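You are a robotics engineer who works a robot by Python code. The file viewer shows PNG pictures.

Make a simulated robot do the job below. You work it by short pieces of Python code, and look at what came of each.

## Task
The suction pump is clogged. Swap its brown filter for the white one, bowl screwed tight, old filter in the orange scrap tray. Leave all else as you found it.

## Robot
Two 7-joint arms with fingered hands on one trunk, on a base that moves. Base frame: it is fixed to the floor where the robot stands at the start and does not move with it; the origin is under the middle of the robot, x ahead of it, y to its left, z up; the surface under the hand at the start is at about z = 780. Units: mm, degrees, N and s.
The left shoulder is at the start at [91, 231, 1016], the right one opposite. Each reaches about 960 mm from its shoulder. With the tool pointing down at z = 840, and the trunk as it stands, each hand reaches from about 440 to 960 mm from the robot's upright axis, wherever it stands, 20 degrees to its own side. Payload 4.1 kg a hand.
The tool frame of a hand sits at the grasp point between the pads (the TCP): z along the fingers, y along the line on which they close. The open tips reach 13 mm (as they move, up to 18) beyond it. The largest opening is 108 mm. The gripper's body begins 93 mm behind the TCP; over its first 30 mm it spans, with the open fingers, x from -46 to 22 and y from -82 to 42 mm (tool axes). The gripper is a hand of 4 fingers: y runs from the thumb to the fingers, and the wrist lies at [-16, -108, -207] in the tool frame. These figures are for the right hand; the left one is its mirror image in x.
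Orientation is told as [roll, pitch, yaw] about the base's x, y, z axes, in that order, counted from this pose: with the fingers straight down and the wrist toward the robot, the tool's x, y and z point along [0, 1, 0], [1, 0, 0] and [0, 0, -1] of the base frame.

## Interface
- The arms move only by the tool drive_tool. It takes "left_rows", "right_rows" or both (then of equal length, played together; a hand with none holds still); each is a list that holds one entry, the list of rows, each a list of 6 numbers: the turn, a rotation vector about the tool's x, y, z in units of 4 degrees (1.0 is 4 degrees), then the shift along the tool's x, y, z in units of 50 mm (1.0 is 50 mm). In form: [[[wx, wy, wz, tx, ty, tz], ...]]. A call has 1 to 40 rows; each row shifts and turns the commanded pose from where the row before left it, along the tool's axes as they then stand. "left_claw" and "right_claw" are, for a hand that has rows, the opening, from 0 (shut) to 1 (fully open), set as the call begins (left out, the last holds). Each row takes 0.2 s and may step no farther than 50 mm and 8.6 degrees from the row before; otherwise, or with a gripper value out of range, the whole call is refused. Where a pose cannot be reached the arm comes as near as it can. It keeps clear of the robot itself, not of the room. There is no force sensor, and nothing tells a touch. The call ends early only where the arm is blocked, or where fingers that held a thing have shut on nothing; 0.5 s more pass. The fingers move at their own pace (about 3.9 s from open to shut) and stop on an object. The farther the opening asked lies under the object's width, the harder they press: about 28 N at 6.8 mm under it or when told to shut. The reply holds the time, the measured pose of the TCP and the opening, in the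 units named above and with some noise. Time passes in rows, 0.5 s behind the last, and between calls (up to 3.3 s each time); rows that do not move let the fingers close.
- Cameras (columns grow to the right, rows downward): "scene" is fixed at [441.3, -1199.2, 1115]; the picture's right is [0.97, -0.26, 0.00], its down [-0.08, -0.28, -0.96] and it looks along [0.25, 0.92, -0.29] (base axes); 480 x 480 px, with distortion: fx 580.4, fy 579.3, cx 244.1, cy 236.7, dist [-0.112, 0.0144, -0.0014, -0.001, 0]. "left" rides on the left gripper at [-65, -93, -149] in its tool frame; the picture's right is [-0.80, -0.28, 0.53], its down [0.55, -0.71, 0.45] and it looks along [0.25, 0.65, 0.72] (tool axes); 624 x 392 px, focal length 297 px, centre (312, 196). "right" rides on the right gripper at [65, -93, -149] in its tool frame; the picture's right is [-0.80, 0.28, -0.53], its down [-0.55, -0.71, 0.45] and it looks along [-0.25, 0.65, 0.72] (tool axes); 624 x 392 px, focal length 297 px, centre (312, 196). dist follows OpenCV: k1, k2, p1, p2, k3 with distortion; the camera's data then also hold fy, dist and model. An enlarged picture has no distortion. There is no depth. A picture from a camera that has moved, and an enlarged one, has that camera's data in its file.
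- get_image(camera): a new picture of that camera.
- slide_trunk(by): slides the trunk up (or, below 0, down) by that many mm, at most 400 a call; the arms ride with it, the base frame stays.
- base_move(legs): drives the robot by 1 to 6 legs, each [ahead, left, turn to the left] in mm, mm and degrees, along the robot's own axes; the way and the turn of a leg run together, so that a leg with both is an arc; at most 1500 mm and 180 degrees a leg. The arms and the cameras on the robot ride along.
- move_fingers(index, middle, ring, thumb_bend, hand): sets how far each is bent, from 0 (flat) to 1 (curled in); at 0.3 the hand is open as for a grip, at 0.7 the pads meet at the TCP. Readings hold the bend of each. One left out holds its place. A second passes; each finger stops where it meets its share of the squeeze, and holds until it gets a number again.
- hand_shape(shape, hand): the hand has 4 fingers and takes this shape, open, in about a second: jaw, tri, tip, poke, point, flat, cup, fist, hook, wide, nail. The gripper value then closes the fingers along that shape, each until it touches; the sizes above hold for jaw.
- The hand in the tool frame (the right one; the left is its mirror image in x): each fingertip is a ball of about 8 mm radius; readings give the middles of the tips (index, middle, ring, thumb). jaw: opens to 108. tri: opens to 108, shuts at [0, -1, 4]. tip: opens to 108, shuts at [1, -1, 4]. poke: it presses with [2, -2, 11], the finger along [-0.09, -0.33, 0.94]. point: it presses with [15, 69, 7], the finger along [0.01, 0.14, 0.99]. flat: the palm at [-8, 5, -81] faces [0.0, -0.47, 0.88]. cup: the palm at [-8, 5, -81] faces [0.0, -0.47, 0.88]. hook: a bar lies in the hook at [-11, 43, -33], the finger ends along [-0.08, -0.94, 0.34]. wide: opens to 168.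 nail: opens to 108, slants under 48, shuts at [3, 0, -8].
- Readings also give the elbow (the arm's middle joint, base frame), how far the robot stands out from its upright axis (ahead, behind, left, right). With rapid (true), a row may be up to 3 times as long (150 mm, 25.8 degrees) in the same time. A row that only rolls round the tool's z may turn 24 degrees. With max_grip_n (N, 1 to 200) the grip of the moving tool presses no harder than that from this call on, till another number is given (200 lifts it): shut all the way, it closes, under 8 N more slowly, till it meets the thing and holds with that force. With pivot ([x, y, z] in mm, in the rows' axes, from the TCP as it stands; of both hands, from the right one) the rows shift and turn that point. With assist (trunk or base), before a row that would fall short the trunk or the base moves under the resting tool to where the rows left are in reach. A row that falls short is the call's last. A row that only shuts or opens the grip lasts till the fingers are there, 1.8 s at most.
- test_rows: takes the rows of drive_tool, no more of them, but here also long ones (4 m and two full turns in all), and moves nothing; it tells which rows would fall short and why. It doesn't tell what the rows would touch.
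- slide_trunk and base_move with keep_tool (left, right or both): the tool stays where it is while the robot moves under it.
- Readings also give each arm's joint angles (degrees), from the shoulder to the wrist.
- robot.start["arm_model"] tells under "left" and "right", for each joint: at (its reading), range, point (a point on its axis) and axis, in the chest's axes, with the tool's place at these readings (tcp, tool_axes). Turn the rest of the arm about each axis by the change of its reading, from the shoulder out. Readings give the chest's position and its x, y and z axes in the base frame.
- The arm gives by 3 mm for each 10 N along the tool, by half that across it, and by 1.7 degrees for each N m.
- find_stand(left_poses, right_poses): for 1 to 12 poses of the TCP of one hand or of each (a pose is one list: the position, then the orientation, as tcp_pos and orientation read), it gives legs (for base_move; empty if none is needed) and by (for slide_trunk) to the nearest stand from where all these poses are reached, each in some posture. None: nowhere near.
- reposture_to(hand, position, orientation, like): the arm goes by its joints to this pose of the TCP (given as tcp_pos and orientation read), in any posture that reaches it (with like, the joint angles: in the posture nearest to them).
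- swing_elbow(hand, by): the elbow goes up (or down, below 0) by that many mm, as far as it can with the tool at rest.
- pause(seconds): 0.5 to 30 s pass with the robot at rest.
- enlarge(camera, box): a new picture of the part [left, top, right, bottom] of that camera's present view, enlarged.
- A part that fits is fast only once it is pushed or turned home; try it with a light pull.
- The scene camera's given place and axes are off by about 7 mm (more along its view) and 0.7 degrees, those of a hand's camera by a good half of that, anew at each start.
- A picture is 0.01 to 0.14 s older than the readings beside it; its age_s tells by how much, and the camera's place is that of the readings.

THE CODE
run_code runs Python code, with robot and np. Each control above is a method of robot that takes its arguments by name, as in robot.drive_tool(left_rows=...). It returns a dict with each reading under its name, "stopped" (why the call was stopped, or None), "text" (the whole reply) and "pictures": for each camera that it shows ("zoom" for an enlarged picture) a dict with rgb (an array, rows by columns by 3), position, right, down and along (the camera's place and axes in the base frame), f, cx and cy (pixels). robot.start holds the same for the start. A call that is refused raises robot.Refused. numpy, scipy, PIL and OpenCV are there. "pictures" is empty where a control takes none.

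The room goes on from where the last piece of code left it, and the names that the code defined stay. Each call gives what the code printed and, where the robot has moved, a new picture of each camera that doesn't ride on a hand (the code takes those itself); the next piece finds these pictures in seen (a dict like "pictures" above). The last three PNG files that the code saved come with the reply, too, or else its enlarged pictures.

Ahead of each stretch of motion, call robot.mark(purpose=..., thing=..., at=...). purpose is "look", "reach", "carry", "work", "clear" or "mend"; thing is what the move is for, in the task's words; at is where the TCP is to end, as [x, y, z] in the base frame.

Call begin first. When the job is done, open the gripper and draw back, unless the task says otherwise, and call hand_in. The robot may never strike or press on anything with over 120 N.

Request:
begin()

```text
The code runs in /workdir/runs/start0.
time_s: 0.0
left_tcp_pos: [606.2, -16.8, 978.5]
left_orientation: [0.1, 0.0, 0.1]
left_opening: 107.7
left_shape: jaw
left_bend: [0.3, 0.3, 0.3, 0.3]
left_fingertips: [[-8.2, 60.6, 3.3], [10.0, 61.8, 3.2], [27.4, 62.4, -0.7], [7.1, -60.2, 1.4]]
left_joint angles: [103.0, 41.1, -65.0, 92.4, -106.6, 91.9, -108.0]
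left_elbow: [441.7, 329.2, 1145.7]
right_tcp_pos: [449.5, -504.7, 916.3]
right_orientation: [0.1, 0.0, -0.1]
right_opening: 107.8
right_shape: jaw
right_bend: [0.3, 0.3, 0.3, 0.3]
right_fingertips: [[9.8, 60.4, 4.1], [-10.1, 62.4, 4.0], [-27.6, 61.7, 0.7], [-7.0, -61.4, 2.3]]
right_joint angles: [-28.4, 88.4, 48.3, 131.7, 83.8, -74.6, 34.9]
right_elbow: [29.5, -620.2, 1008.5]
trunk travel left (down, up): [-497.0, 443.0]
robot x, y, heading: [0.5, 1.5, 0.2]
stands out: [688.0, 289.0, 393.0, 696.0]
chest position: [4.0, -0.5, 990.4]
chest axes: [[1.0, 0.0, -0.0031], [0.0, 1.0, 0.0019], [0.0031, -0.0019, 1.0]]
at 0 s; pictures: scene
```

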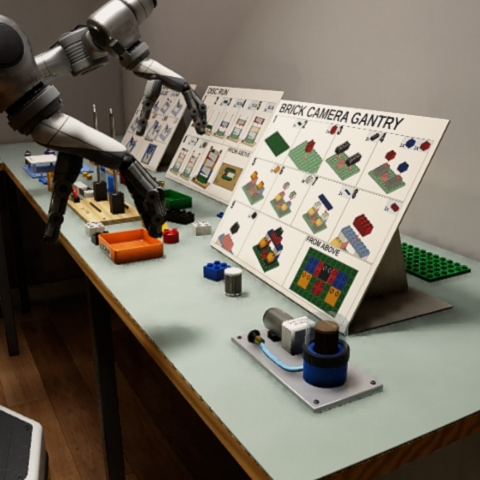

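```python
from PIL import Image
print(robot.start.keys())
print(robot.start['text'])
def save(p,name,scale=1):
    im=Image.fromarray(p['rgb'].astype(np.uint8))
    if scale!=1: im=im.resize((int(im.width*scale),int(im.height*scale)),Image.LANCZOS)
    im.save(name)
def meta(p): return {k:v for k,v in p.items() if k!='rgb'}
z=robot.enlarge(camera='scene',box=[220,260,400,440]); zp1=z['pictures']['zoom']; print(z['text']); print(meta(zp1), zp1['rgb'].shape); save(zp1,'a.png')
r=robot.get_image(camera='right'); pr0=r['pictures']['right']; save(pr0,'b.png',2); print(meta(pr0))
r=robot.get_image(camera='left'); pl0=r['pictures']['left']; save(pl0,'c.png',2); print(meta(pl0))
print(robot.start['arm_model'])
```

```text
dict_keys(['stopped', 'text', 'time_s', 'left_tcp_pos', 'left_orientation', 'left_opening', 'left_shape', 'left_bend', 'left_fingertips', 'left_joint angles', 'left_elbow', 'right_tcp_pos', 'right_orientation', 'right_opening', 'right_shape', 'right_bend', 'right_fingertips', 'right_joint angles', 'right_elbow', 'trunk travel left (down, up)', 'robot x, y, heading', 'stands out', 'chest position', 'chest axes', 'pictures', 'arm_model'])
time_s: 0.0
left_tcp_pos: [606.2, -16.8, 978.5]
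left_orientation: [0.1, 0.0, 0.1]
left_opening: 107.7
left_shape: jaw
left_bend: [0.3, 0.3, 0.3, 0.3]
left_fingertips: [[-8.2, 60.6, 3.3], [10.0, 61.8, 3.2], [27.4, 62.4, -0.7], [7.1, -60.2, 1.4]]
left_joint angles: [103.0, 41.1, -65.0, 92.4, -106.6, 91.9, -108.0]
left_elbow: [441.7, 329.2, 1145.7]
right_tcp_pos: [449.5, -504.7, 916.3]
right_orientation: [0.1, 0.0, -0.1]
right_opening: 107.8
right_shape: jaw
right_bend: [0.3, 0.3, 0.3, 0.3]
right_fingertips: [[9.8, 60.4, 4.1], [-10.1, 62.4, 4.0], [-27.6, 61.7, 0.7], [-7.0, -61.4, 2.3]]
right_joint angles: [-28.4, 88.4, 48.3, 131.7, 83.8, -74.6, 34.9]
right_elbow: [29.5, -620.2, 1008.5]
trunk travel left (down, up): [-497.0, 443.0]
robot x, y, heading: [0.5, 1.5, 0.2]
stands out: [688.0, 289.0, 393.0, 696.0]
chest position: [4.0, -0.5, 990.4]
chest axes: [[1.0, 0.0, -0.0031], [0.0, 1.0, 0.0019], [0.0031, -0.0019, 1.0]]
2.59 times; it has an f, cx and cy of its own
{'position': array([  441.3, -1199.2,  1115. ]), 'right': array([ 0.9657, -0.2596,  0.    ]), 'down': array([-0.0751, -0.2793, -0.9573]), 'along': array([ 0.2485,  0.9245, -0.2892]), 'f': 1502.1, 'cx': 64.6, 'cy': -60.6, 'age_s': 0.113} (480, 480, 3)
{'position': array([ 354.8, -438. , 1065.3]), 'right': array([ 0.2852, -0.7977,  0.5314]), 'down': array([-0.7067, -0.5495, -0.4456]), 'along': array([ 0.6475, -0.2484, -0.7204]), 'f': 296.8, 'cx': 312.0, 'cy': 196.0, 'age_s': 0.028}
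{'position': array([ 512.1,  -81.9, 1127.1]), 'right': array([-0.2813, -0.7972, -0.5341]), 'down': array([-0.7064,  0.5487, -0.4469]), 'along': array([ 0.6494,  0.2516, -0.7176]), 'f': 296.8, 'cx': 312.0, 'cy': 196.0, 'age_s': 0.042}
{'left': {'at': [102.97, 41.1, -65.01, 92.41, -106.56, 91.94, -107.95], 'range': [[-66.0, 170.0], [-23.0, 147.0], [-147.0, 147.0], [2.0, 144.0], [-164.0, 164.0], [-115.0, 115.0], [-172.0, 172.0]], 'point': [[66.9, 167.5, 0.2], [88.0, 233.3, 25.6], [190.2, 270.9, 62.1], [437.0, 329.0, 154.6], [489.1, 237.7, 187.7], [490.3, 4.2, 198.7], [523.6, 4.1, 155.0]], 'axis': [[0.0009, -0.9559, -0.2937], [-0.2273, -0.2862, 0.9308], [-0.8899, -0.3272, -0.318], [0.3732, -0.1211, -0.9198], [-0.2247, 0.9501, -0.2162], [0.7565, 0.31, 0.5759], [-0.6063, 0.002, 0.7953]], 'slides': [False, False, False, False, False, False, False], 'tcp': [599.6, -12.5, -7.6], 'tool_axes': [[-0.0002, 1.0, -0.0027], [1.0, 0.0002, 0.0056], [0.0056, -0.0027, -1.0]]}, 'right': {'at': [-28.41, 88.39, 48.25, 131.65, 83.82, -74.61, 34.89], 'range': [[-66.0, 170.0], [-23.0, 147.0], [-147.0, 147.0], [2.0, 144.0], [-164.0, 164.0], [-115.0, 115.0], [-172.0, 172.0]], 'point': [[66.9, -163.8, 0.8], [56.5, -236.6, 3.4], [38.9, -350.1, 4.6], [26.8, -619.3, 18.9], [126.0, -587.1, 54.9], [332.9, -516.4, 137.3], [366.2, -516.5, 93.6]], 'axis': [[-0.0009, -0.9548, 0.2973], [-0.881, 0.1415, 0.4515], [-0.1534, -0.9881, 0.0103], [-0.3593, 0.0655, 0.9309], [0.7897, 0.5528, 0.2659], [0.4557, -0.8188, 0.3491], [0.6055, -0.0023, -0.7958]], 'slides': [False, False, False, False, False, False, False], 'tcp': [442.1, -500.8, -69.2], 'tool_axes': [[-0.0006, 1.0, -0.0033], [1.0, 0.0006, 0.0047], [0.0047, -0.0033, -1.0]]}}
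at 0 s; pictures: a.png, b.png, c.png
```

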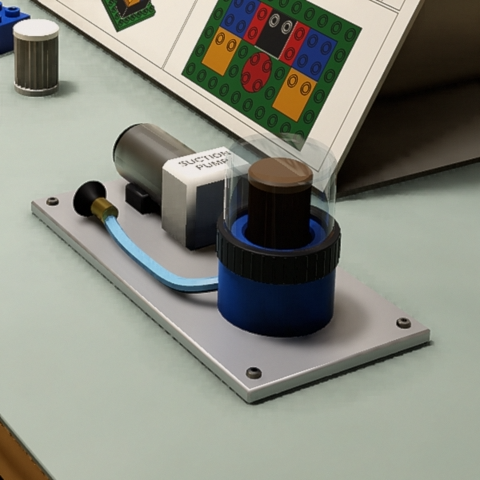

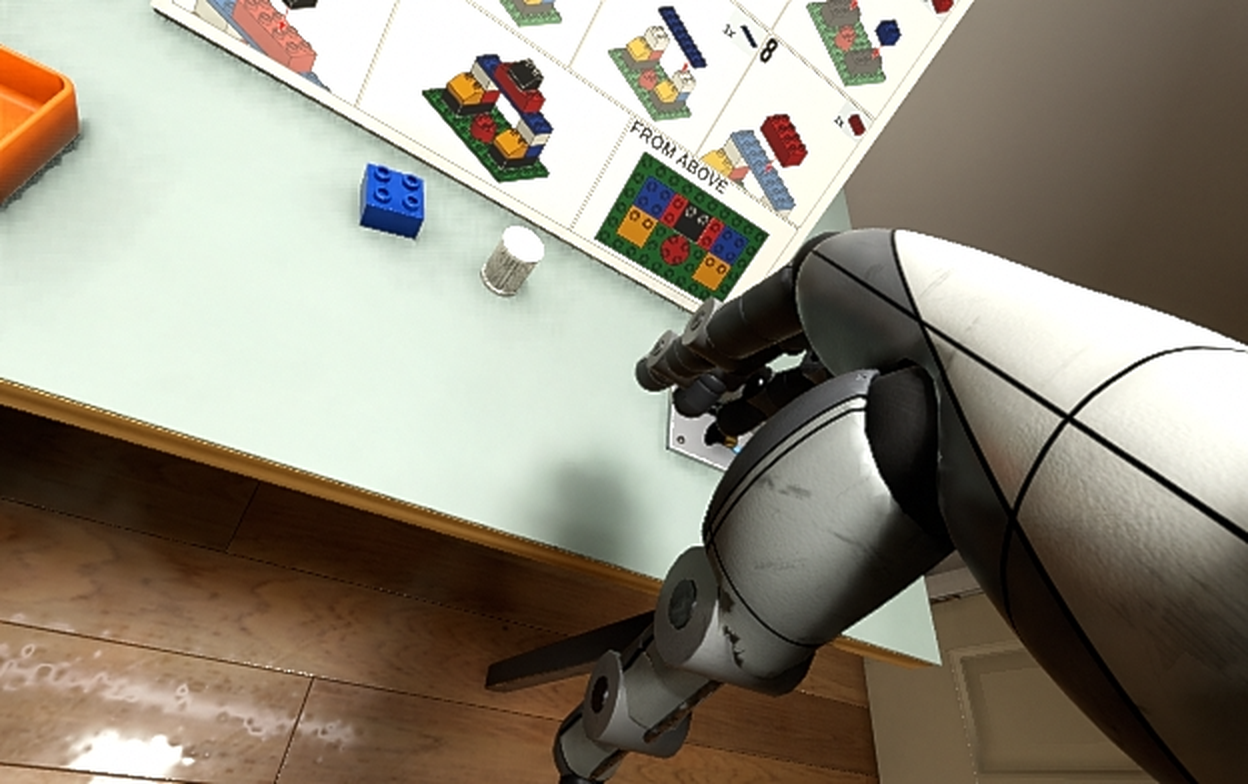

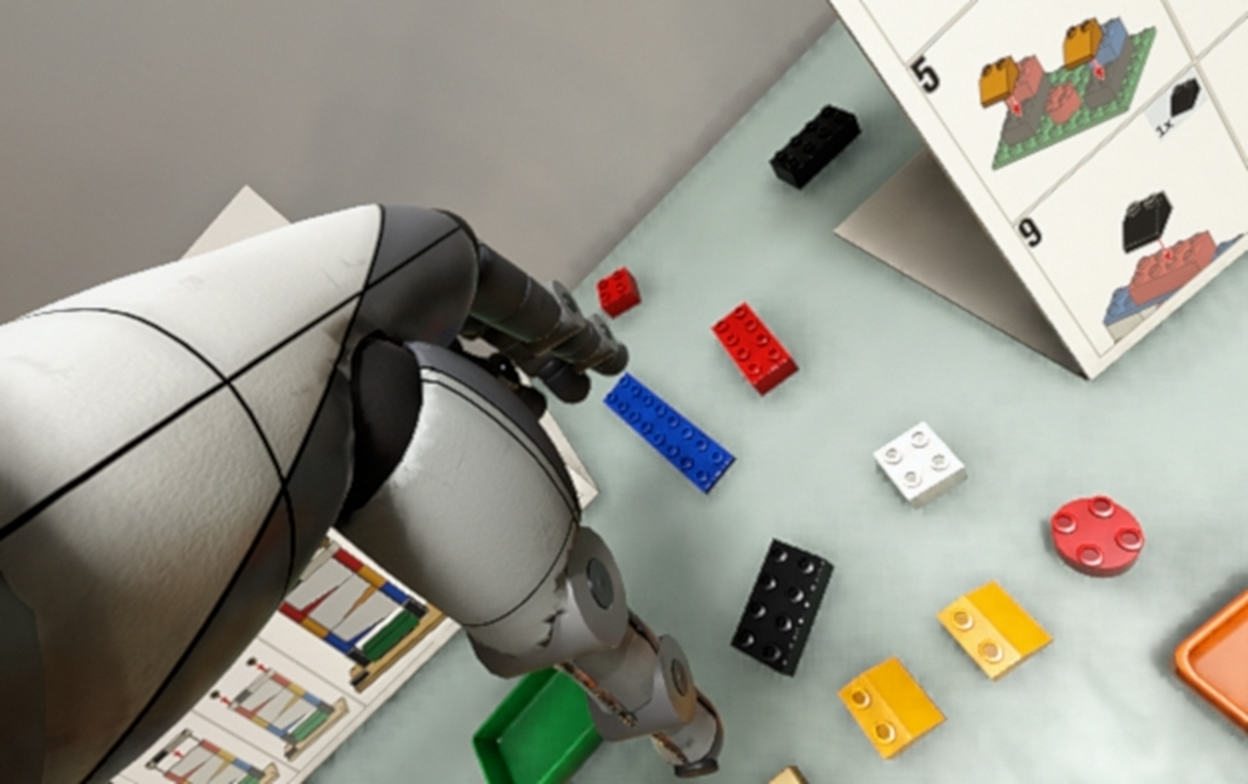

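```python
z=robot.enlarge(camera='scene',box=[286,310,366,390]); zp2=z['pictures']['zoom']; save(zp2,'a.png',2)
z=robot.enlarge(camera='scene',box=[195,240,275,320]); zp3=z['pictures']['zoom']; save(zp3,'b.png',2)
z=robot.enlarge(camera='scene',box=[85,195,185,295]); zp4=z['pictures']['zoom']; save(zp4,'c.png',2)
for p in (zp2,zp3,zp4): print(meta(p))
print(meta(robot.start['pictures']['scene']))
```

```text
{'position': array([  441.3, -1199.2,  1115. ]), 'right': array([ 0.9657, -0.2596,  0.    ]), 'down': array([-0.0751, -0.2793, -0.9573]), 'along': array([ 0.2485,  0.9245, -0.2892]), 'f': 3388.6, 'cx': -243.9, 'cy': -430.4, 'age_s': 0.113}
{'position': array([  441.3, -1199.2,  1115. ]), 'right': array([ 0.9657, -0.2596,  0.    ]), 'down': array([-0.0751, -0.2793, -0.9573]), 'along': array([ 0.2485,  0.9245, -0.2892]), 'f': 3461.0, 'cx': 294.2, 'cy': -19.5, 'age_s': 0.113}
{'position': array([  441.3, -1199.2,  1115. ]), 'right': array([ 0.9657, -0.2596,  0.    ]), 'down': array([-0.0751, -0.2793, -0.9573]), 'along': array([ 0.2485,  0.9245, -0.2892]), 'f': 2748.2, 'cx': 760.1, 'cy': 199.8, 'age_s': 0.113}
{'position': array([  441.3, -1199.2,  1115. ]), 'right': array([ 0.9657, -0.2596,  0.    ]), 'down': array([-0.0751, -0.2793, -0.9573]), 'along': array([ 0.2485,  0.9245, -0.2892]), 'f': 580.4, 'cx': 244.1, 'cy': 236.7, 'fy': 579.3, 'dist': array([-0.112 ,  0.0144, -0.0014, -0.001 ,  0.    ]), 'model': 'radial', 'age_s': 0.113}
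at 0 s; pictures: a.png, b.png, c.png
```

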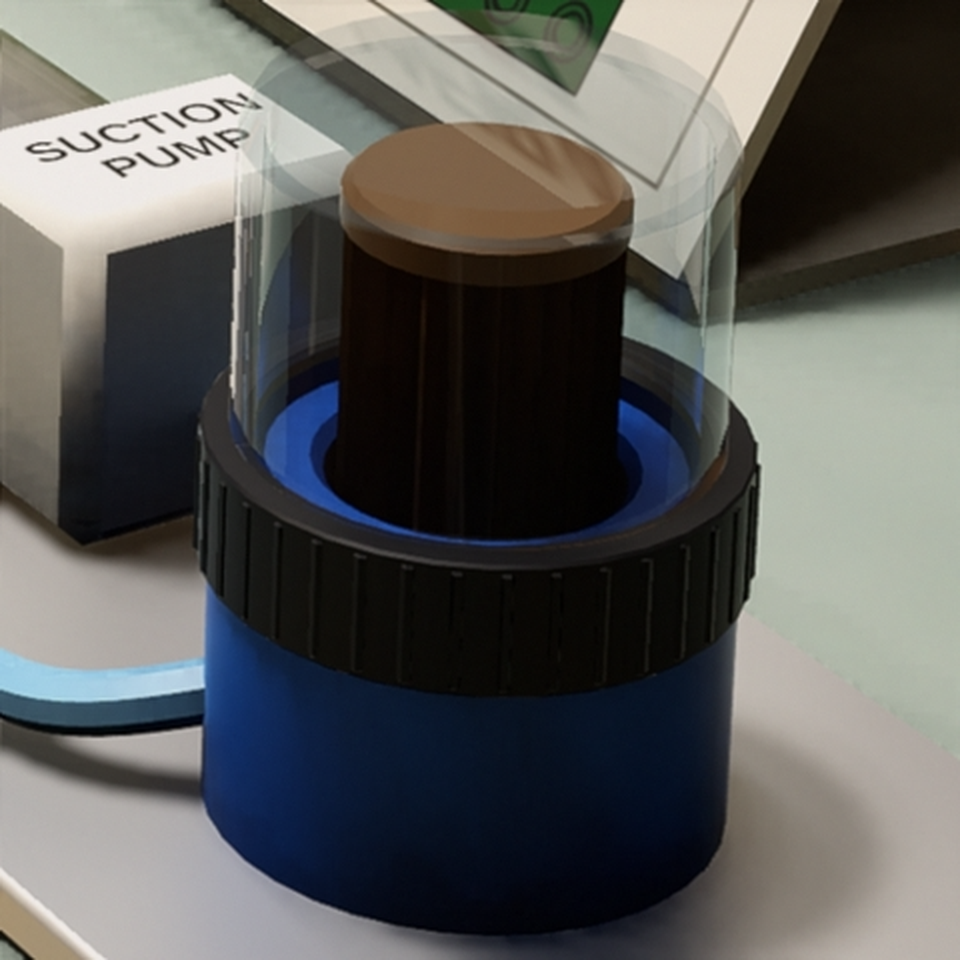

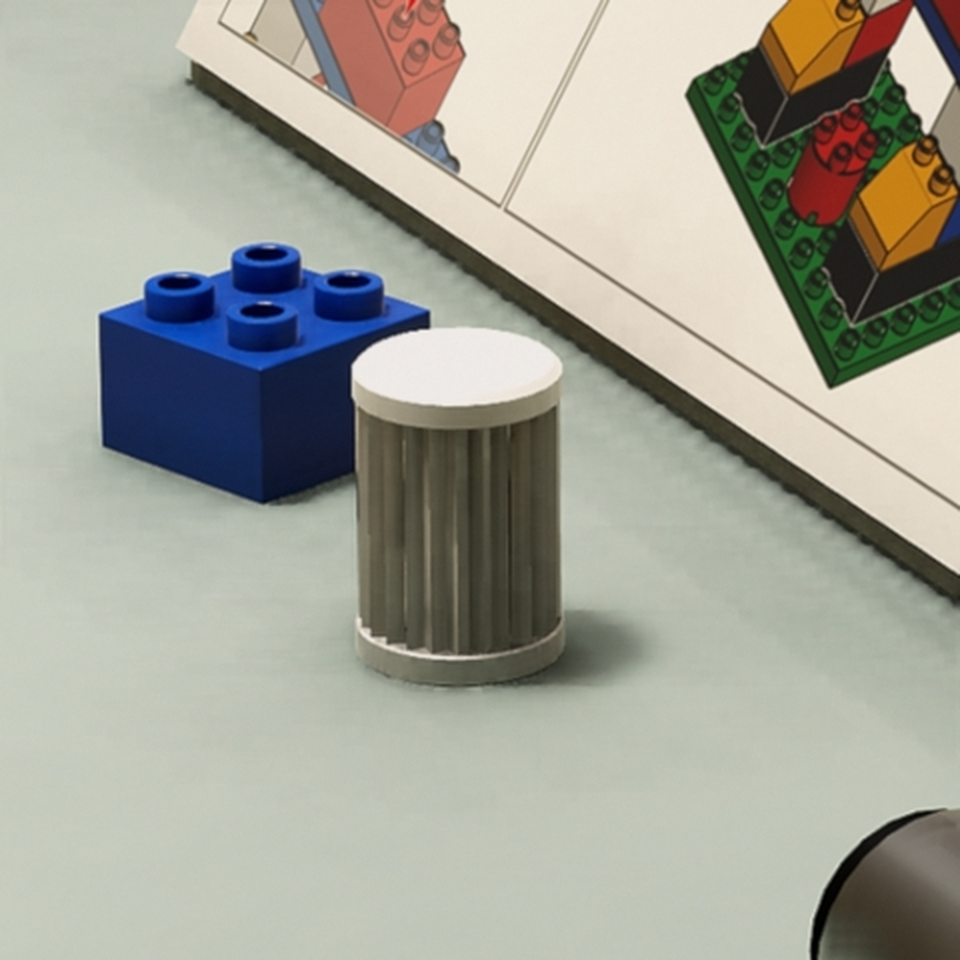

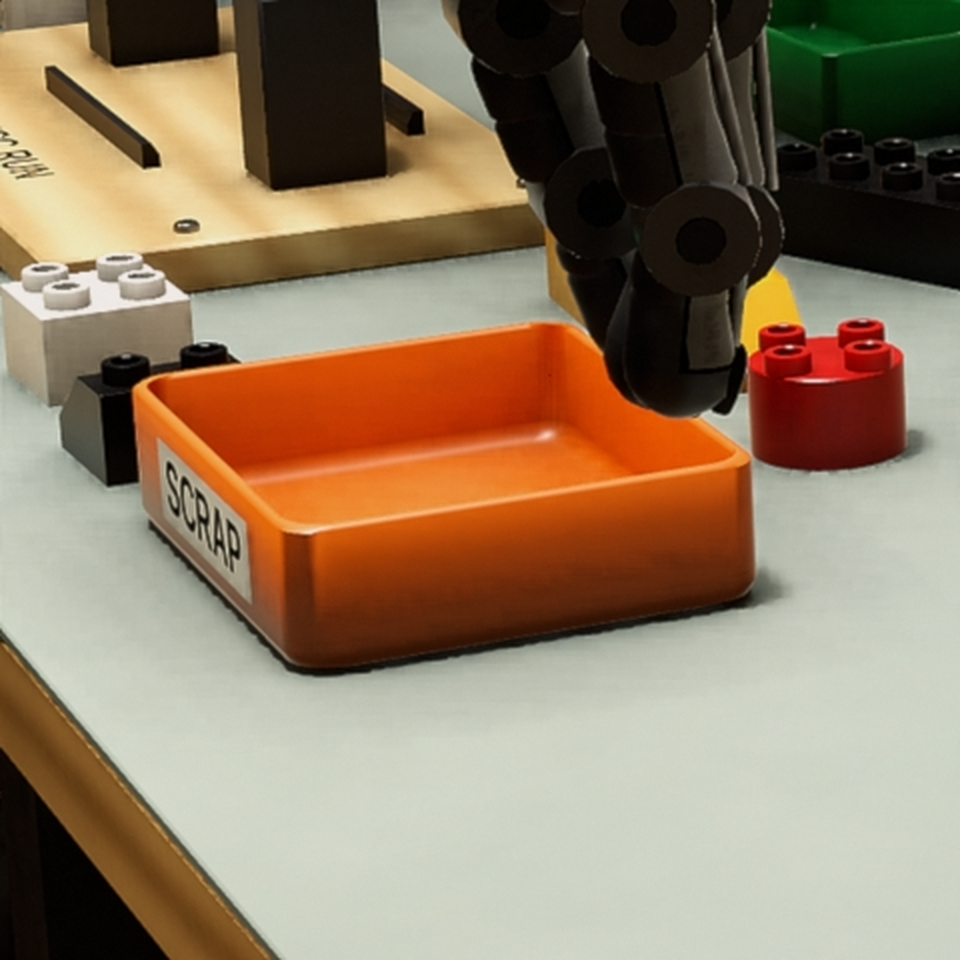

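```python
import cv2
def ray(p,u,v):
    x=(u-p['cx'])/p['f']; y=(v-p['cy'])/p.get('fy',p['f'])
    if 'dist' in p:
        K=np.array([[p['f'],0,p['cx']],[0,p['fy'],p['cy']],[0,0,1]])
        x,y=cv2.undistortPoints(np.array([[[u,v]]],float),K,np.array(p['dist']))[0,0]
    d=np.array(p['along'])+x*np.array(p['right'])+y*np.array(p['down'])
    return np.array(p['position'],float), d/np.linalg.norm(d)
def onz(p,u,v,z):
    o,d=ray(p,u,v); return o+d*(z-o[2])/d[2]
def proj(p,X):
    X=np.atleast_2d(X)-np.array(p['position'])
    zc=X@np.array(p['along']); x=X@np.array(p['right'])/zc; y=X@np.array(p['down'])/zc
    if 'dist' in p:
        k1,k2,p1,p2,k3=p['dist']; r2=x*x+y*y; s=1+k1*r2+k2*r2*r2+k3*r2**3
        x,y=x*s+2*p1*x*y+p2*(r2+2*x*x), y*s+p1*(r2+2*y*y)+2*p2*x*y
    return np.stack([p['cx']+p['f']*x,p['cy']+p.get('fy',p['f'])*y],1)
def tri(*rays):
    A=np.zeros((3,3));b=np.zeros(3)
    for o,d in rays:
        M=np.eye(3)-np.outer(d,d);A+=M;b+=M@o
    X=np.linalg.solve(A,b)
    return X,[round(float(np.linalg.norm((np.eye(3)-np.outer(d,d))@(X-o))),1) for o,d in rays]
np.set_printoptions(precision=1,suppress=True)
z=robot.enlarge(camera='right',box=[170,70,300,160]); zr1=z['pictures']['zoom']; save(zr1,'a.png',2); print(meta(zr1),zr1['rgb'].shape)
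z=robot.enlarge(camera='right',box=[300,170,410,250]); zr2=z['pictures']['zoom']; save(zr2,'b.png',2); print(meta(zr2),zr2['rgb'].shape)
z=robot.enlarge(camera='scene',box=[222,295,312,385]); zp5=z['pictures']['zoom']; save(zp5,'c.png',2)
print('white top',tri(ray(zp3,457/2,366/2),ray(pr0,523/2,244/2)))
print('white base',onz(zp3,461/2,645/2,780))
print('blue base',onz(zp2,465/2,810/2,786))
```

```text
{'position': array([ 354.8, -438. , 1065.3]), 'right': array([ 0.3, -0.8,  0.5]), 'down': array([-0.7, -0.5, -0.4]), 'along': array([ 0.6, -0.2, -0.7]), 'f': 1292.9, 'cx': 647.4, 'cy': 548.8, 'age_s': 0.028} (392, 624, 3)
{'position': array([ 354.8, -438. , 1065.3]), 'right': array([ 0.3, -0.8,  0.5]), 'down': array([-0.7, -0.5, -0.4]), 'along': array([ 0.6, -0.2, -0.7]), 'f': 1454.5, 'cx': 101.3, 'cy': 127.4, 'age_s': 0.028} (392, 624, 3)
white top (array([ 629.7, -429.1,  821.4]), [3.2, 3.2])
white base [ 636.2 -412.2  780. ]
blue base [ 670.4 -686.1  786. ]
at 0 s; pictures: a.png, b.png, c.png
```

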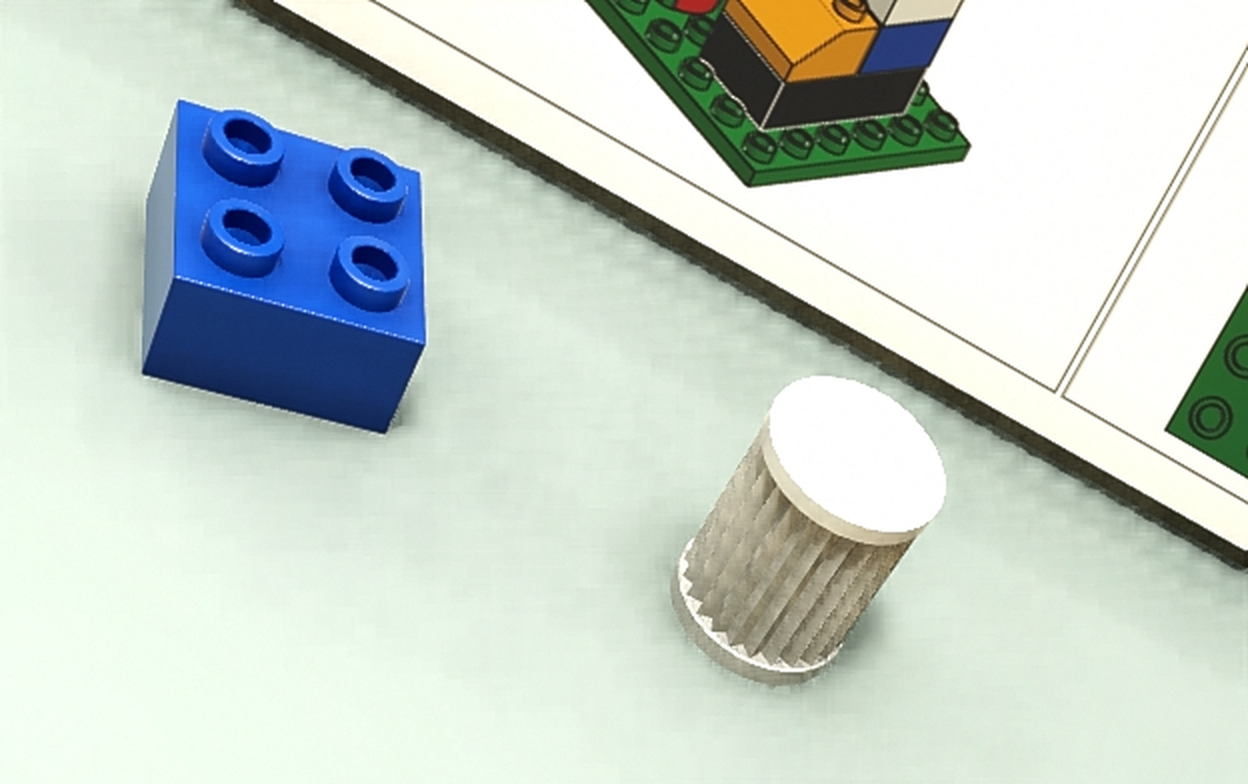

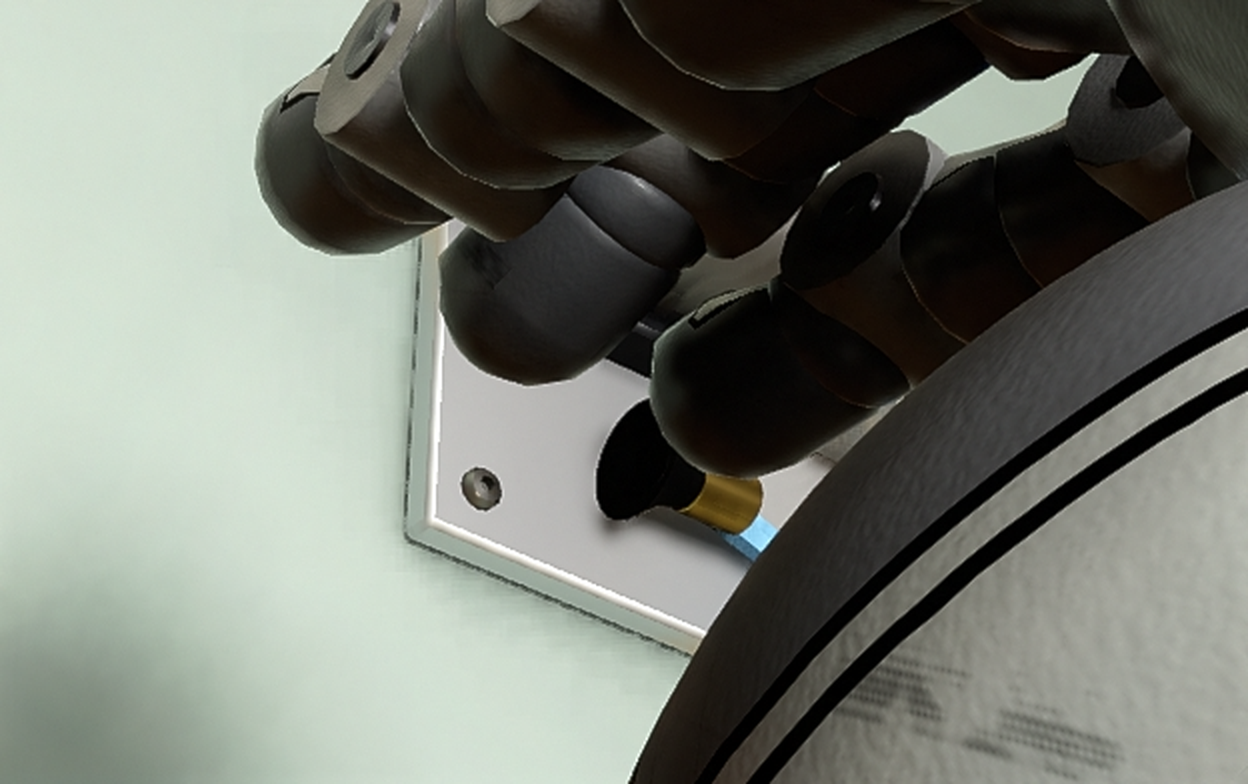

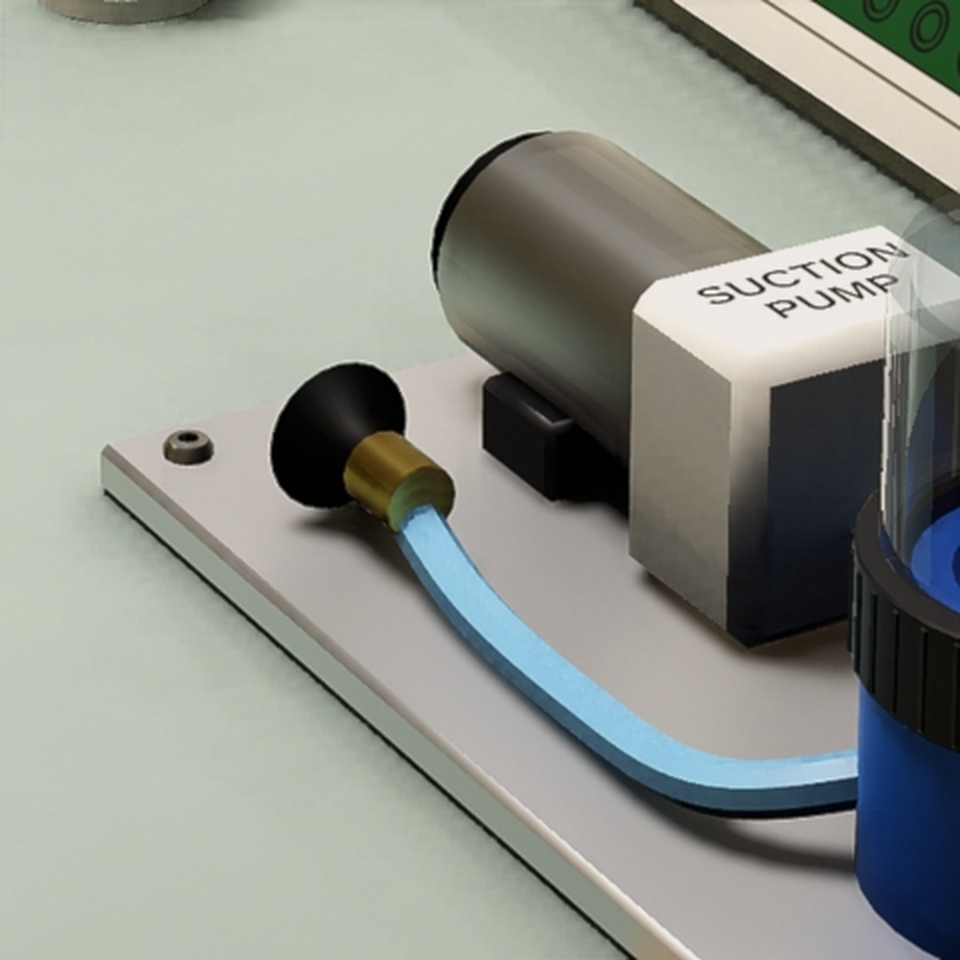

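```python
from scipy.spatial.transform import Rotation as Rot
R0=np.array([[0,1,0],[1,0,0],[0,0,-1]],float).T
def Rof(o): return Rot.from_euler('xyz',o,degrees=True).as_matrix()@R0
def Oof(R): return Rot.from_matrix(R@R0.T).as_euler('xyz',degrees=True)
pts={
 'wtop':[(zp3,457,366),(zr1,857,454)],
 'b_ft':[(zp3,262,370),(zr1,425,343)],
 'b_fb':[(zp3,264,502),(zr1,386,433)],
 'b_lt':[(zp3,99,314),(zr1,175,277)],
 'b_lb':[(zp3,103,446),(zr1,143,374)],
 'b_rt':[(zp3,430,311),(zr1,420,172)],
 'screw':[(zp5,188,437),(zr2,484,487)],
 'pl_b':[(zp5,103,492),(zr2,406,538)],
}
for k,v in pts.items():
    print(k,tri(*[ray(p,u/2,w/2) for p,u,w in v]),[onz(p,u/2,w/2,780) for p,u,w in v])
S=robot.start
def tips(r,h='right'):
    return np.array(r[h+'_tcp_pos'])+np.array(r[h+'_fingertips'])@Rof(r[h+'_orientation']).T
from PIL import ImageDraw
def overlay(p,name,pts=(),polys=(),scale=2,rad=None):
    im=Image.fromarray(p['rgb'].astype(np.uint8)); im=im.resize((im.width*scale,im.height*scale),Image.LANCZOS); d=ImageDraw.Draw(im)
    for X in pts:
        u,v=proj(p,X)[0]*scale
        r_=3 if rad is None else rad*p['f']*scale/((np.array(X)-p['position'])@p['along'])
        d.ellipse([u-r_,v-r_,u+r_,v+r_],outline=(255,0,0))
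    for P in polys:
        q=proj(p,P)*scale; d.line([tuple(a) for a in q],fill=(0,255,0),width=1)
    im.save(name)
z=robot.enlarge(camera='scene',box=[30,130,180,280]); zp6=z['pictures']['zoom']; overlay(zp6,'a.png',tips(S),rad=8)
z=robot.enlarge(camera='scene',box=[120,60,220,160]); zp7=z['pictures']['zoom']; overlay(zp7,'b.png',tips(S,'left'),rad=8)
overlay(pr0,'c.png',tips(S),rad=8)
```

```text
wtop (array([ 629.6, -429.4,  821.5]), [3.2, 3.2]) [array([ 660.4, -313.1,  780. ]), array([ 671. , -428.4,  780. ])]
b_ft (array([ 617. , -375.8,  803.4]), [2.9, 2.9]) [array([ 633.6, -307.6,  780. ]), array([ 635.9, -371.1,  780. ])]
b_fb (array([ 616.7, -375.9,  785.1]), [3.2, 3.2]) [array([ 622.9, -357.3,  780. ]), array([ 617.2, -375.7,  780. ])]
b_lt (array([ 600.8, -349.2,  803.5]), [2.9, 2.9]) [array([ 616.1, -278.9,  780. ]), array([ 618.6, -342.3,  780. ])]
b_lb (array([ 600.8, -349.2,  784.8]), [3.0, 3.0]) [array([ 606.3, -331.2,  780. ]), array([ 601. , -348.7,  780. ])]
b_rt (array([ 643.3, -359.9,  803.4]), [2.9, 2.9]) [array([ 662.2, -290. ,  780. ]), array([ 664.5, -354. ,  780. ])]
screw (array([ 598.7, -581.6,  792.9]), [3.6, 3.6]) [array([ 609.2, -551.8,  780. ]), array([ 605.3, -587.6,  780. ])]
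pl_b (array([ 590. , -576.6,  784.9]), [3.3, 3.3]) [array([ 595.8, -563.1,  780. ]), array([ 589.8, -578.4,  780. ])]
at 0 s; pictures: a.png, b.png, c.png
```

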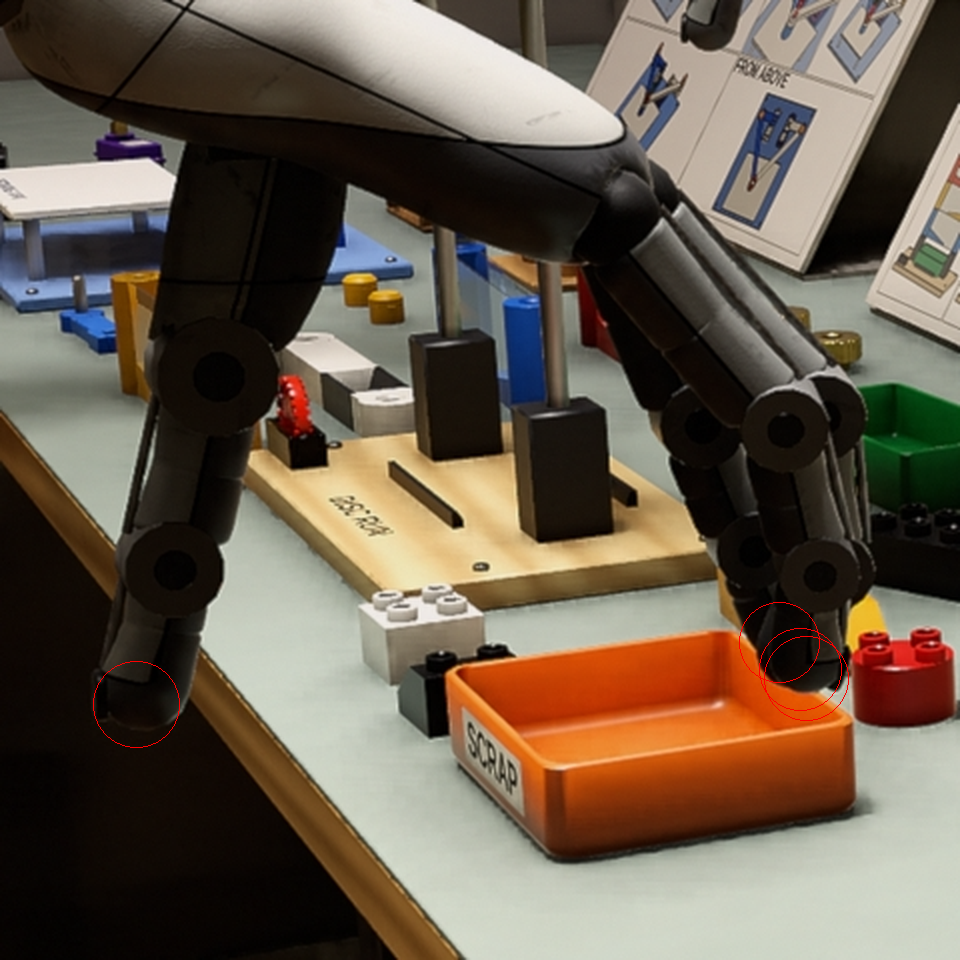

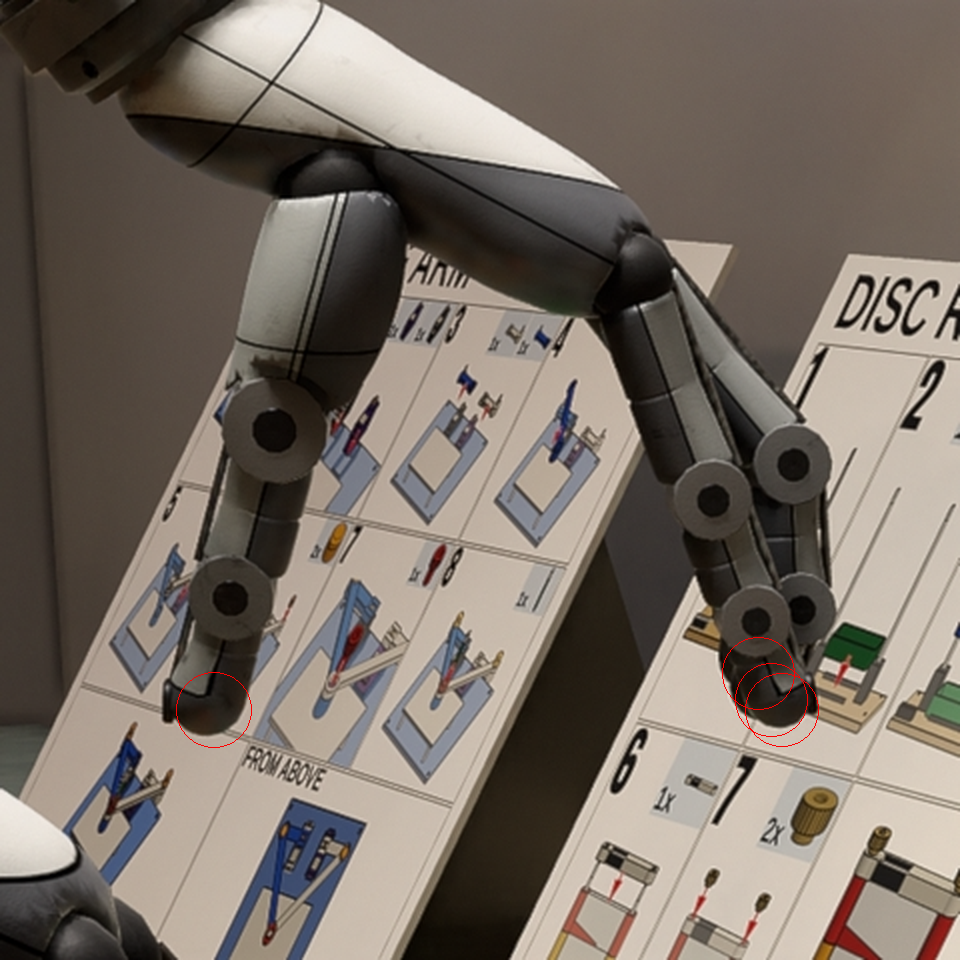

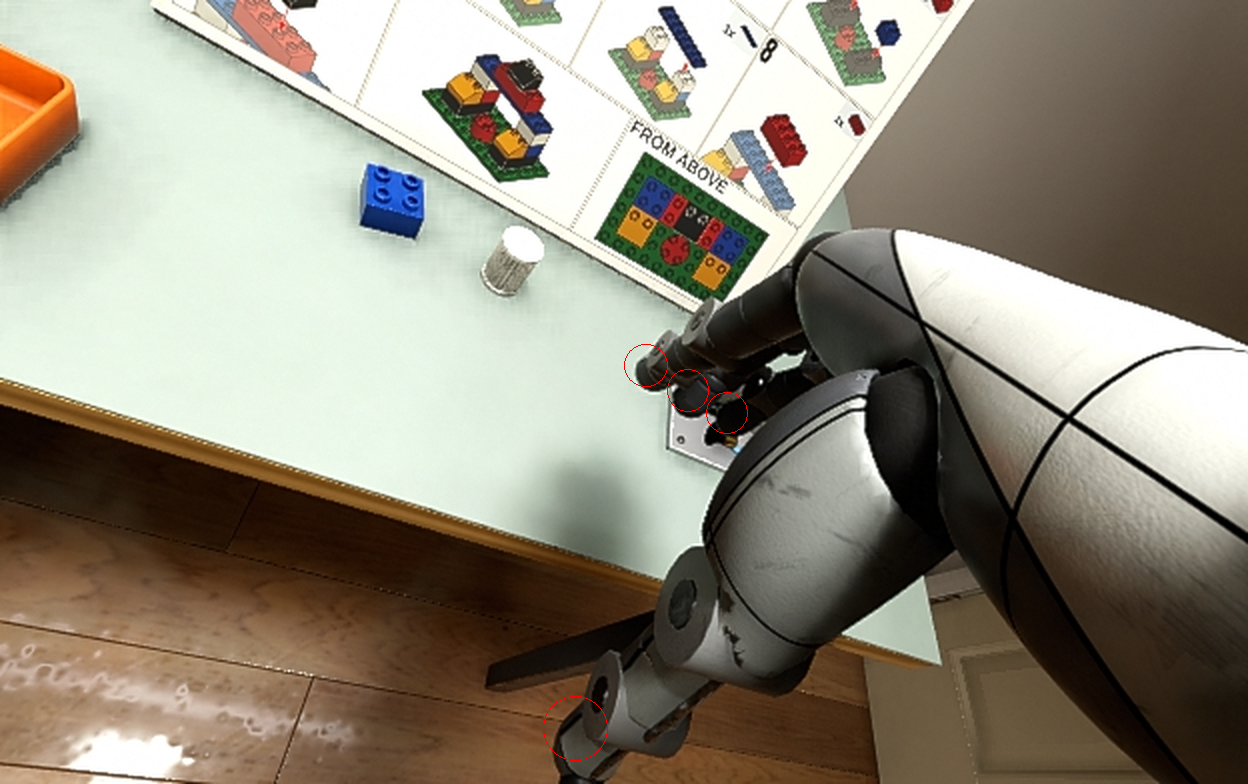

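```python
def gam(p,g=0.5):
    q=dict(p); q['rgb']=(255*(p['rgb']/255.)**g).astype(np.uint8); return q
def Z(cam,box): return robot.enlarge(camera=cam,box=[int(round(b)) for b in box])['pictures']['zoom']
rs=[robot.get_image(camera='scene') for i in range(1)]
print(rs[0].keys()); print(rs[0]['text'])
t1=Z('scene',[12,190,92,270]); t2=Z('scene',[115,180,195,260]); t3=Z('right',[240,320,350,392])
overlay(gam(t1),'a.png',tips(S),rad=8);overlay(gam(t2),'b.png',tips(S),rad=8);overlay(gam(t3),'c.png',tips(S),rad=8)
```

```text
dict_keys(['stopped', 'text', 'taken', 'pictures'])
taken
at 0 s; pictures: a.png, b.png, c.png
```

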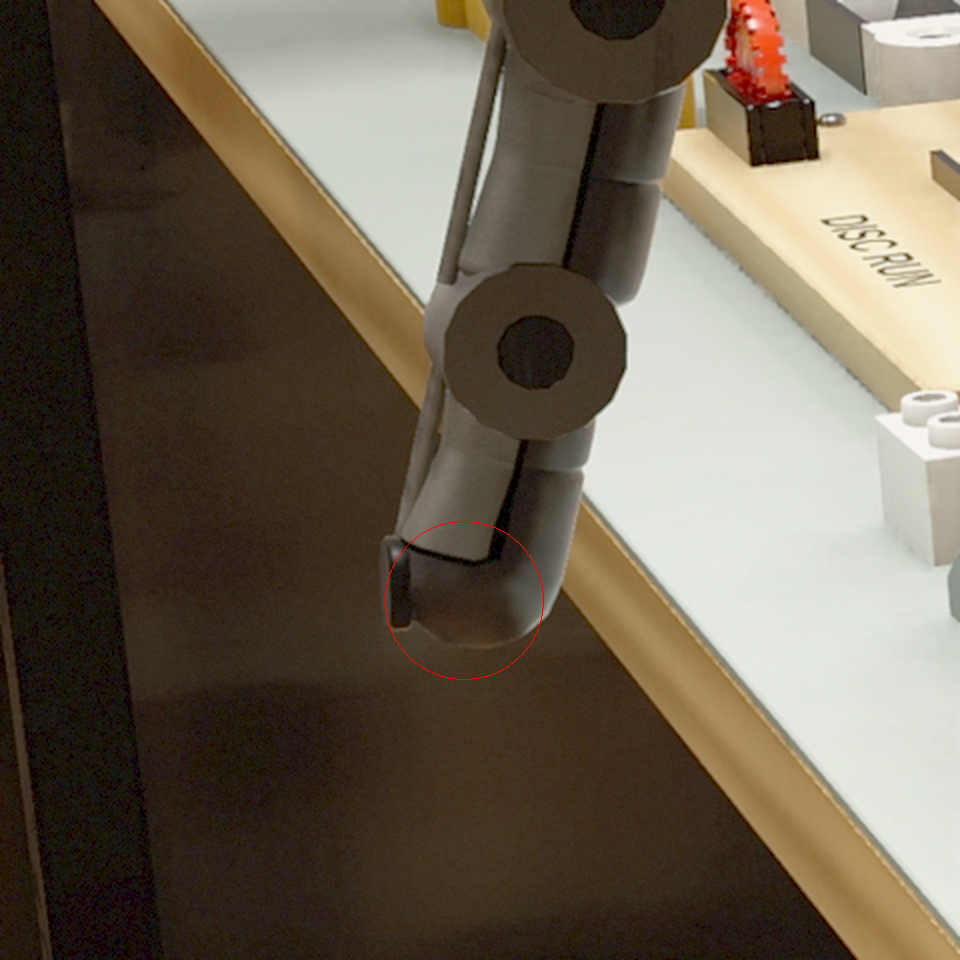

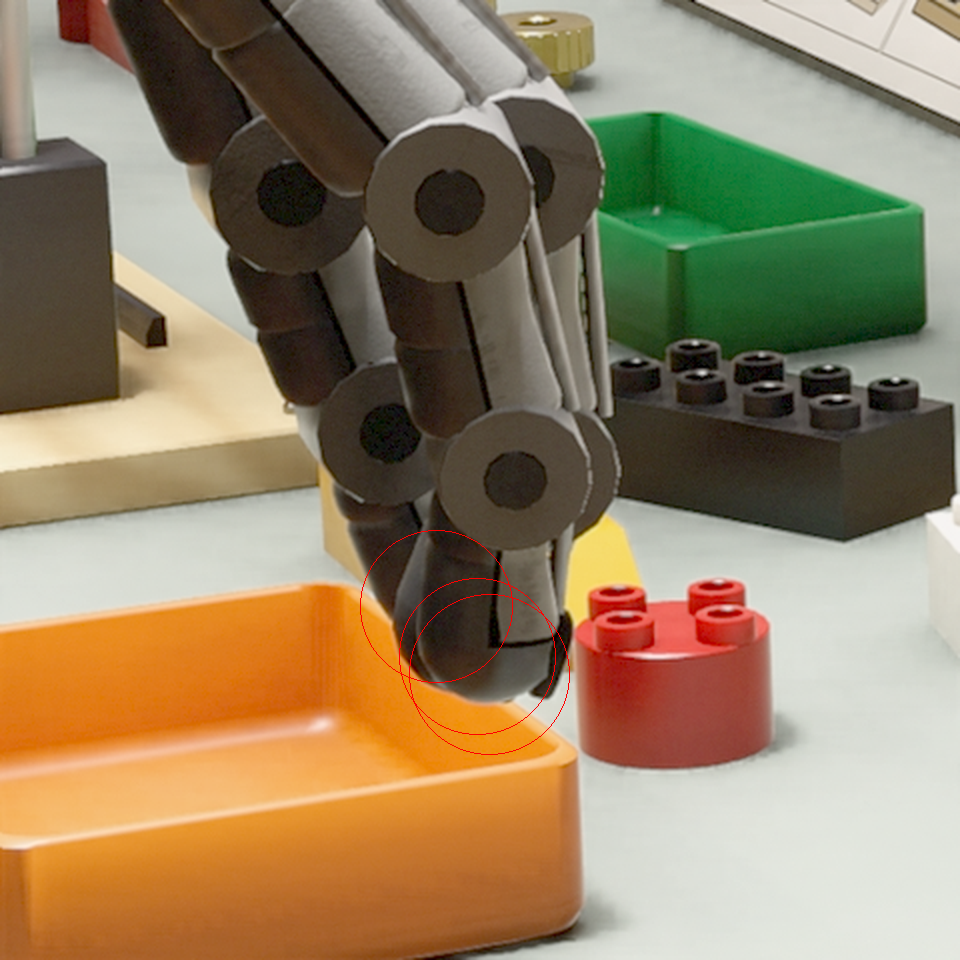

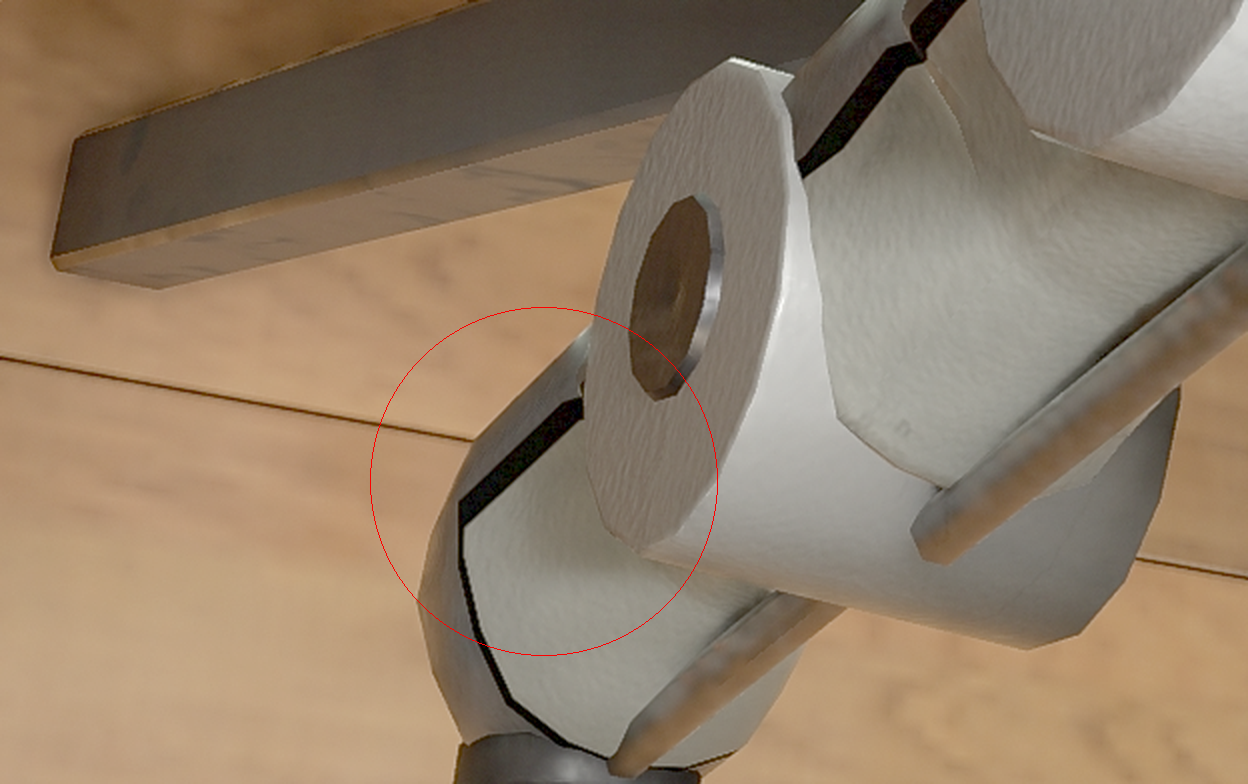

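```python
from scipy.optimize import least_squares
def camof(p):
    if 'cam' in p: return p['cam']
    return 'scene' if abs(p['position'][1]+1199.2)<1 else 'right'
pl0['cam']='left'
ERR={'scene':np.zeros(6),'right':np.zeros(6),'left':np.zeros(6)}
def cor(p,E=None):
    e=(E or ERR)[camof(p)]
    M=np.array([p['right'],p['down'],p['along']]).T
    q=dict(p); q['cam']=camof(p); q['position']=np.array(p['position'])+M@e[:3]
    M2=M@Rot.from_rotvec(np.radians(e[3:])).as_matrix()
    q['right'],q['down'],q['along']=M2.T
    return q
TR=np.array(S['right_tcp_pos'])+np.array([[9.2,60.7,4],[-10,62.2,4],[-27.8,62,0.3],[-7,-61.2,2.1]])@Rof(S['right_orientation']).T
TL=tips(S,'left')
known=[(t1,480,562,TR[3],0.8),(t2,490,628,TR[2],0.8),(zp7,209,697,TL[3],1.2),
       (zr2,345,162,TR[0],0.6),(zr2,530,295,TR[1],0.6),(zr2,742,382,TR[2],0.6),(t3,605,600,TR[3],0.6),(pl0,609,356,TL[0],1),(pl0,570,383,TL[1],1),(pl0,692,738,TL[3],1.5)]
pts['brd_l']=[(zp3,176,46),(pr0,152,4),(pl0,1090,379)]
pts['brd_ln']=[(zp3,501,205),(zr1,1056,391)]
pts['grn']=[(zp3,835,387),(zr1,750,186)]
pts['red1']=[(t2,625,617),(pl0,1090,557)]
pts['red2']=[(t2,724,612),(pl0,1131,541)]
pts['red3']=[(t2,716,586),(pl0,1102,507)]
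ontab={'b_fb':0,'b_lb':0,'pl_b':0,'b_ft':19.2,'b_lt':19.2,'b_rt':19.2}
def rres(p,u,v,X):
    o,d=ray(p,u,v); w=X-o; e=w-d*(w@d)
    a=np.cross(d,p['down']);a/=np.linalg.norm(a); b=np.cross(d,a)
    return [e@a,e@b]
def BA(verbose=True):
    global ERR,PT,ZT
    names=list(pts)
    x0=np.concatenate([np.zeros(18),[780]]+[tri(*[ray(p,u/2,w/2) for p,u,w in pts[k]])[0] for k in names])
    def f(x):
        E={'scene':x[:6],'right':x[6:12],'left':x[12:18]}; r=[]
        r+=list(x[:6]/[4,4,7,.45,.45,.45])+list(x[6:12]/[2.5,2.5,4,.27,.27,.27])+list(x[12:18]/[2.5,2.5,4,.27,.27,.27])+[(x[18]-780)/3]
        for p,u,v,X,s in known: r+=list(np.array(rres(cor(p,E),u/2,v/2,X))/s)
        for i,k in enumerate(names):
            X=x[19+3*i:22+3*i]
            for p,u,v in pts[k]: r+=list(np.array(rres(cor(p,E),u/2,v/2,X))/(0.5 if p['f']>700 else 1.2))
            if k in ontab: r.append((X[2]-x[18]-ontab[k])/0.4)
        return np.array(r)
    s=least_squares(f,x0); x=s.x
    ERR={'scene':x[:6],'right':x[6:12],'left':x[12:18]}; ZT=x[18]
    PT={k:x[19+3*i:22+3*i] for i,k in enumerate(names)}
    sd=np.sqrt(np.diag(np.linalg.inv(s.jac.T@s.jac)))
    if verbose:
        with np.printoptions(precision=2): print(ERR,ZT,sd[:19],'cost',s.cost,len(s.fun),'max',np.abs(s.fun).max(),np.argmax(np.abs(s.fun)))
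        for i,k in enumerate(names): print(k,PT[k],sd[19+3*i:22+3*i])
BA()
print('blue base',onz(cor(zp2),465/2,800/2,ZT+6))
for u,v in [(52,202),(254,372),(404,322),(32,203),(249,392),(431,331)]: print(onz(cor(zp1),u,v,ZT+7))
```

```text
{'scene': array([ 1.03,  3.49, -6.67, -0.09, -0.01,  0.25]), 'right': array([-2.12, -2.01,  2.93,  0.28,  0.07,  0.03]), 'left': array([-1.87,  1.94, 10.55, -0.02, -0.16, -0.14])} 780.1745737889063 [2.12 1.69 3.73 0.12 0.13 0.19 0.78 0.91 1.02 0.21 0.19 0.13 1.03 1.08
 1.89 0.24 0.24 0.22 0.93] cost 72.55625006473115 103 max 7.403353839518043 98
wtop [ 632.6 -426.9  817.3] [1.  0.8 1. ]
b_ft [ 619.7 -373.2  799.3] [1. 1. 1.]
b_fb [ 619.7 -373.1  780.3] [1. 1. 1.]
b_lt [ 603.4 -346.5  799.4] [0.9 1.  1. ]
b_lb [ 603.5 -346.3  780.3] [0.9 1.1 1. ]
b_rt [ 646.3 -357.2  799.3] [1.1 1.  1. ]
screw [ 601.9 -580.   788. ] [1.  0.9 1. ]
pl_b [ 593.  -575.1  780.1] [1.  0.9 1. ]
brd_l [ 646.9 -190.5  785.7] [1.1 1.6 1.2]
brd_ln [ 634.5 -443.6  844.2] [1.  0.8 0.9]
grn [ 692.9 -389.8  795.1] [1.3 1.  1.1]
red1 [ 575.3 -132.4  799.2] [1.  1.7 1.2]
red2 [ 586.7 -149.4  803.3] [1.  1.7 1.1]
red3 [ 588.2 -147.8  807.7] [1.  1.7 1.1]
blue base [ 667.3 -696.6  786.2]
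[ 601.5 -581.2  787.2]
[ 640.2 -739.7  787.2]
[ 712.3 -722.5  787.2]
[ 592.2 -579.7  787.2]
[ 633.4 -751.6  787.2]
[ 719.5 -731.6  787.2]
at 0 s; pictures: none, as the robot has not moved
```

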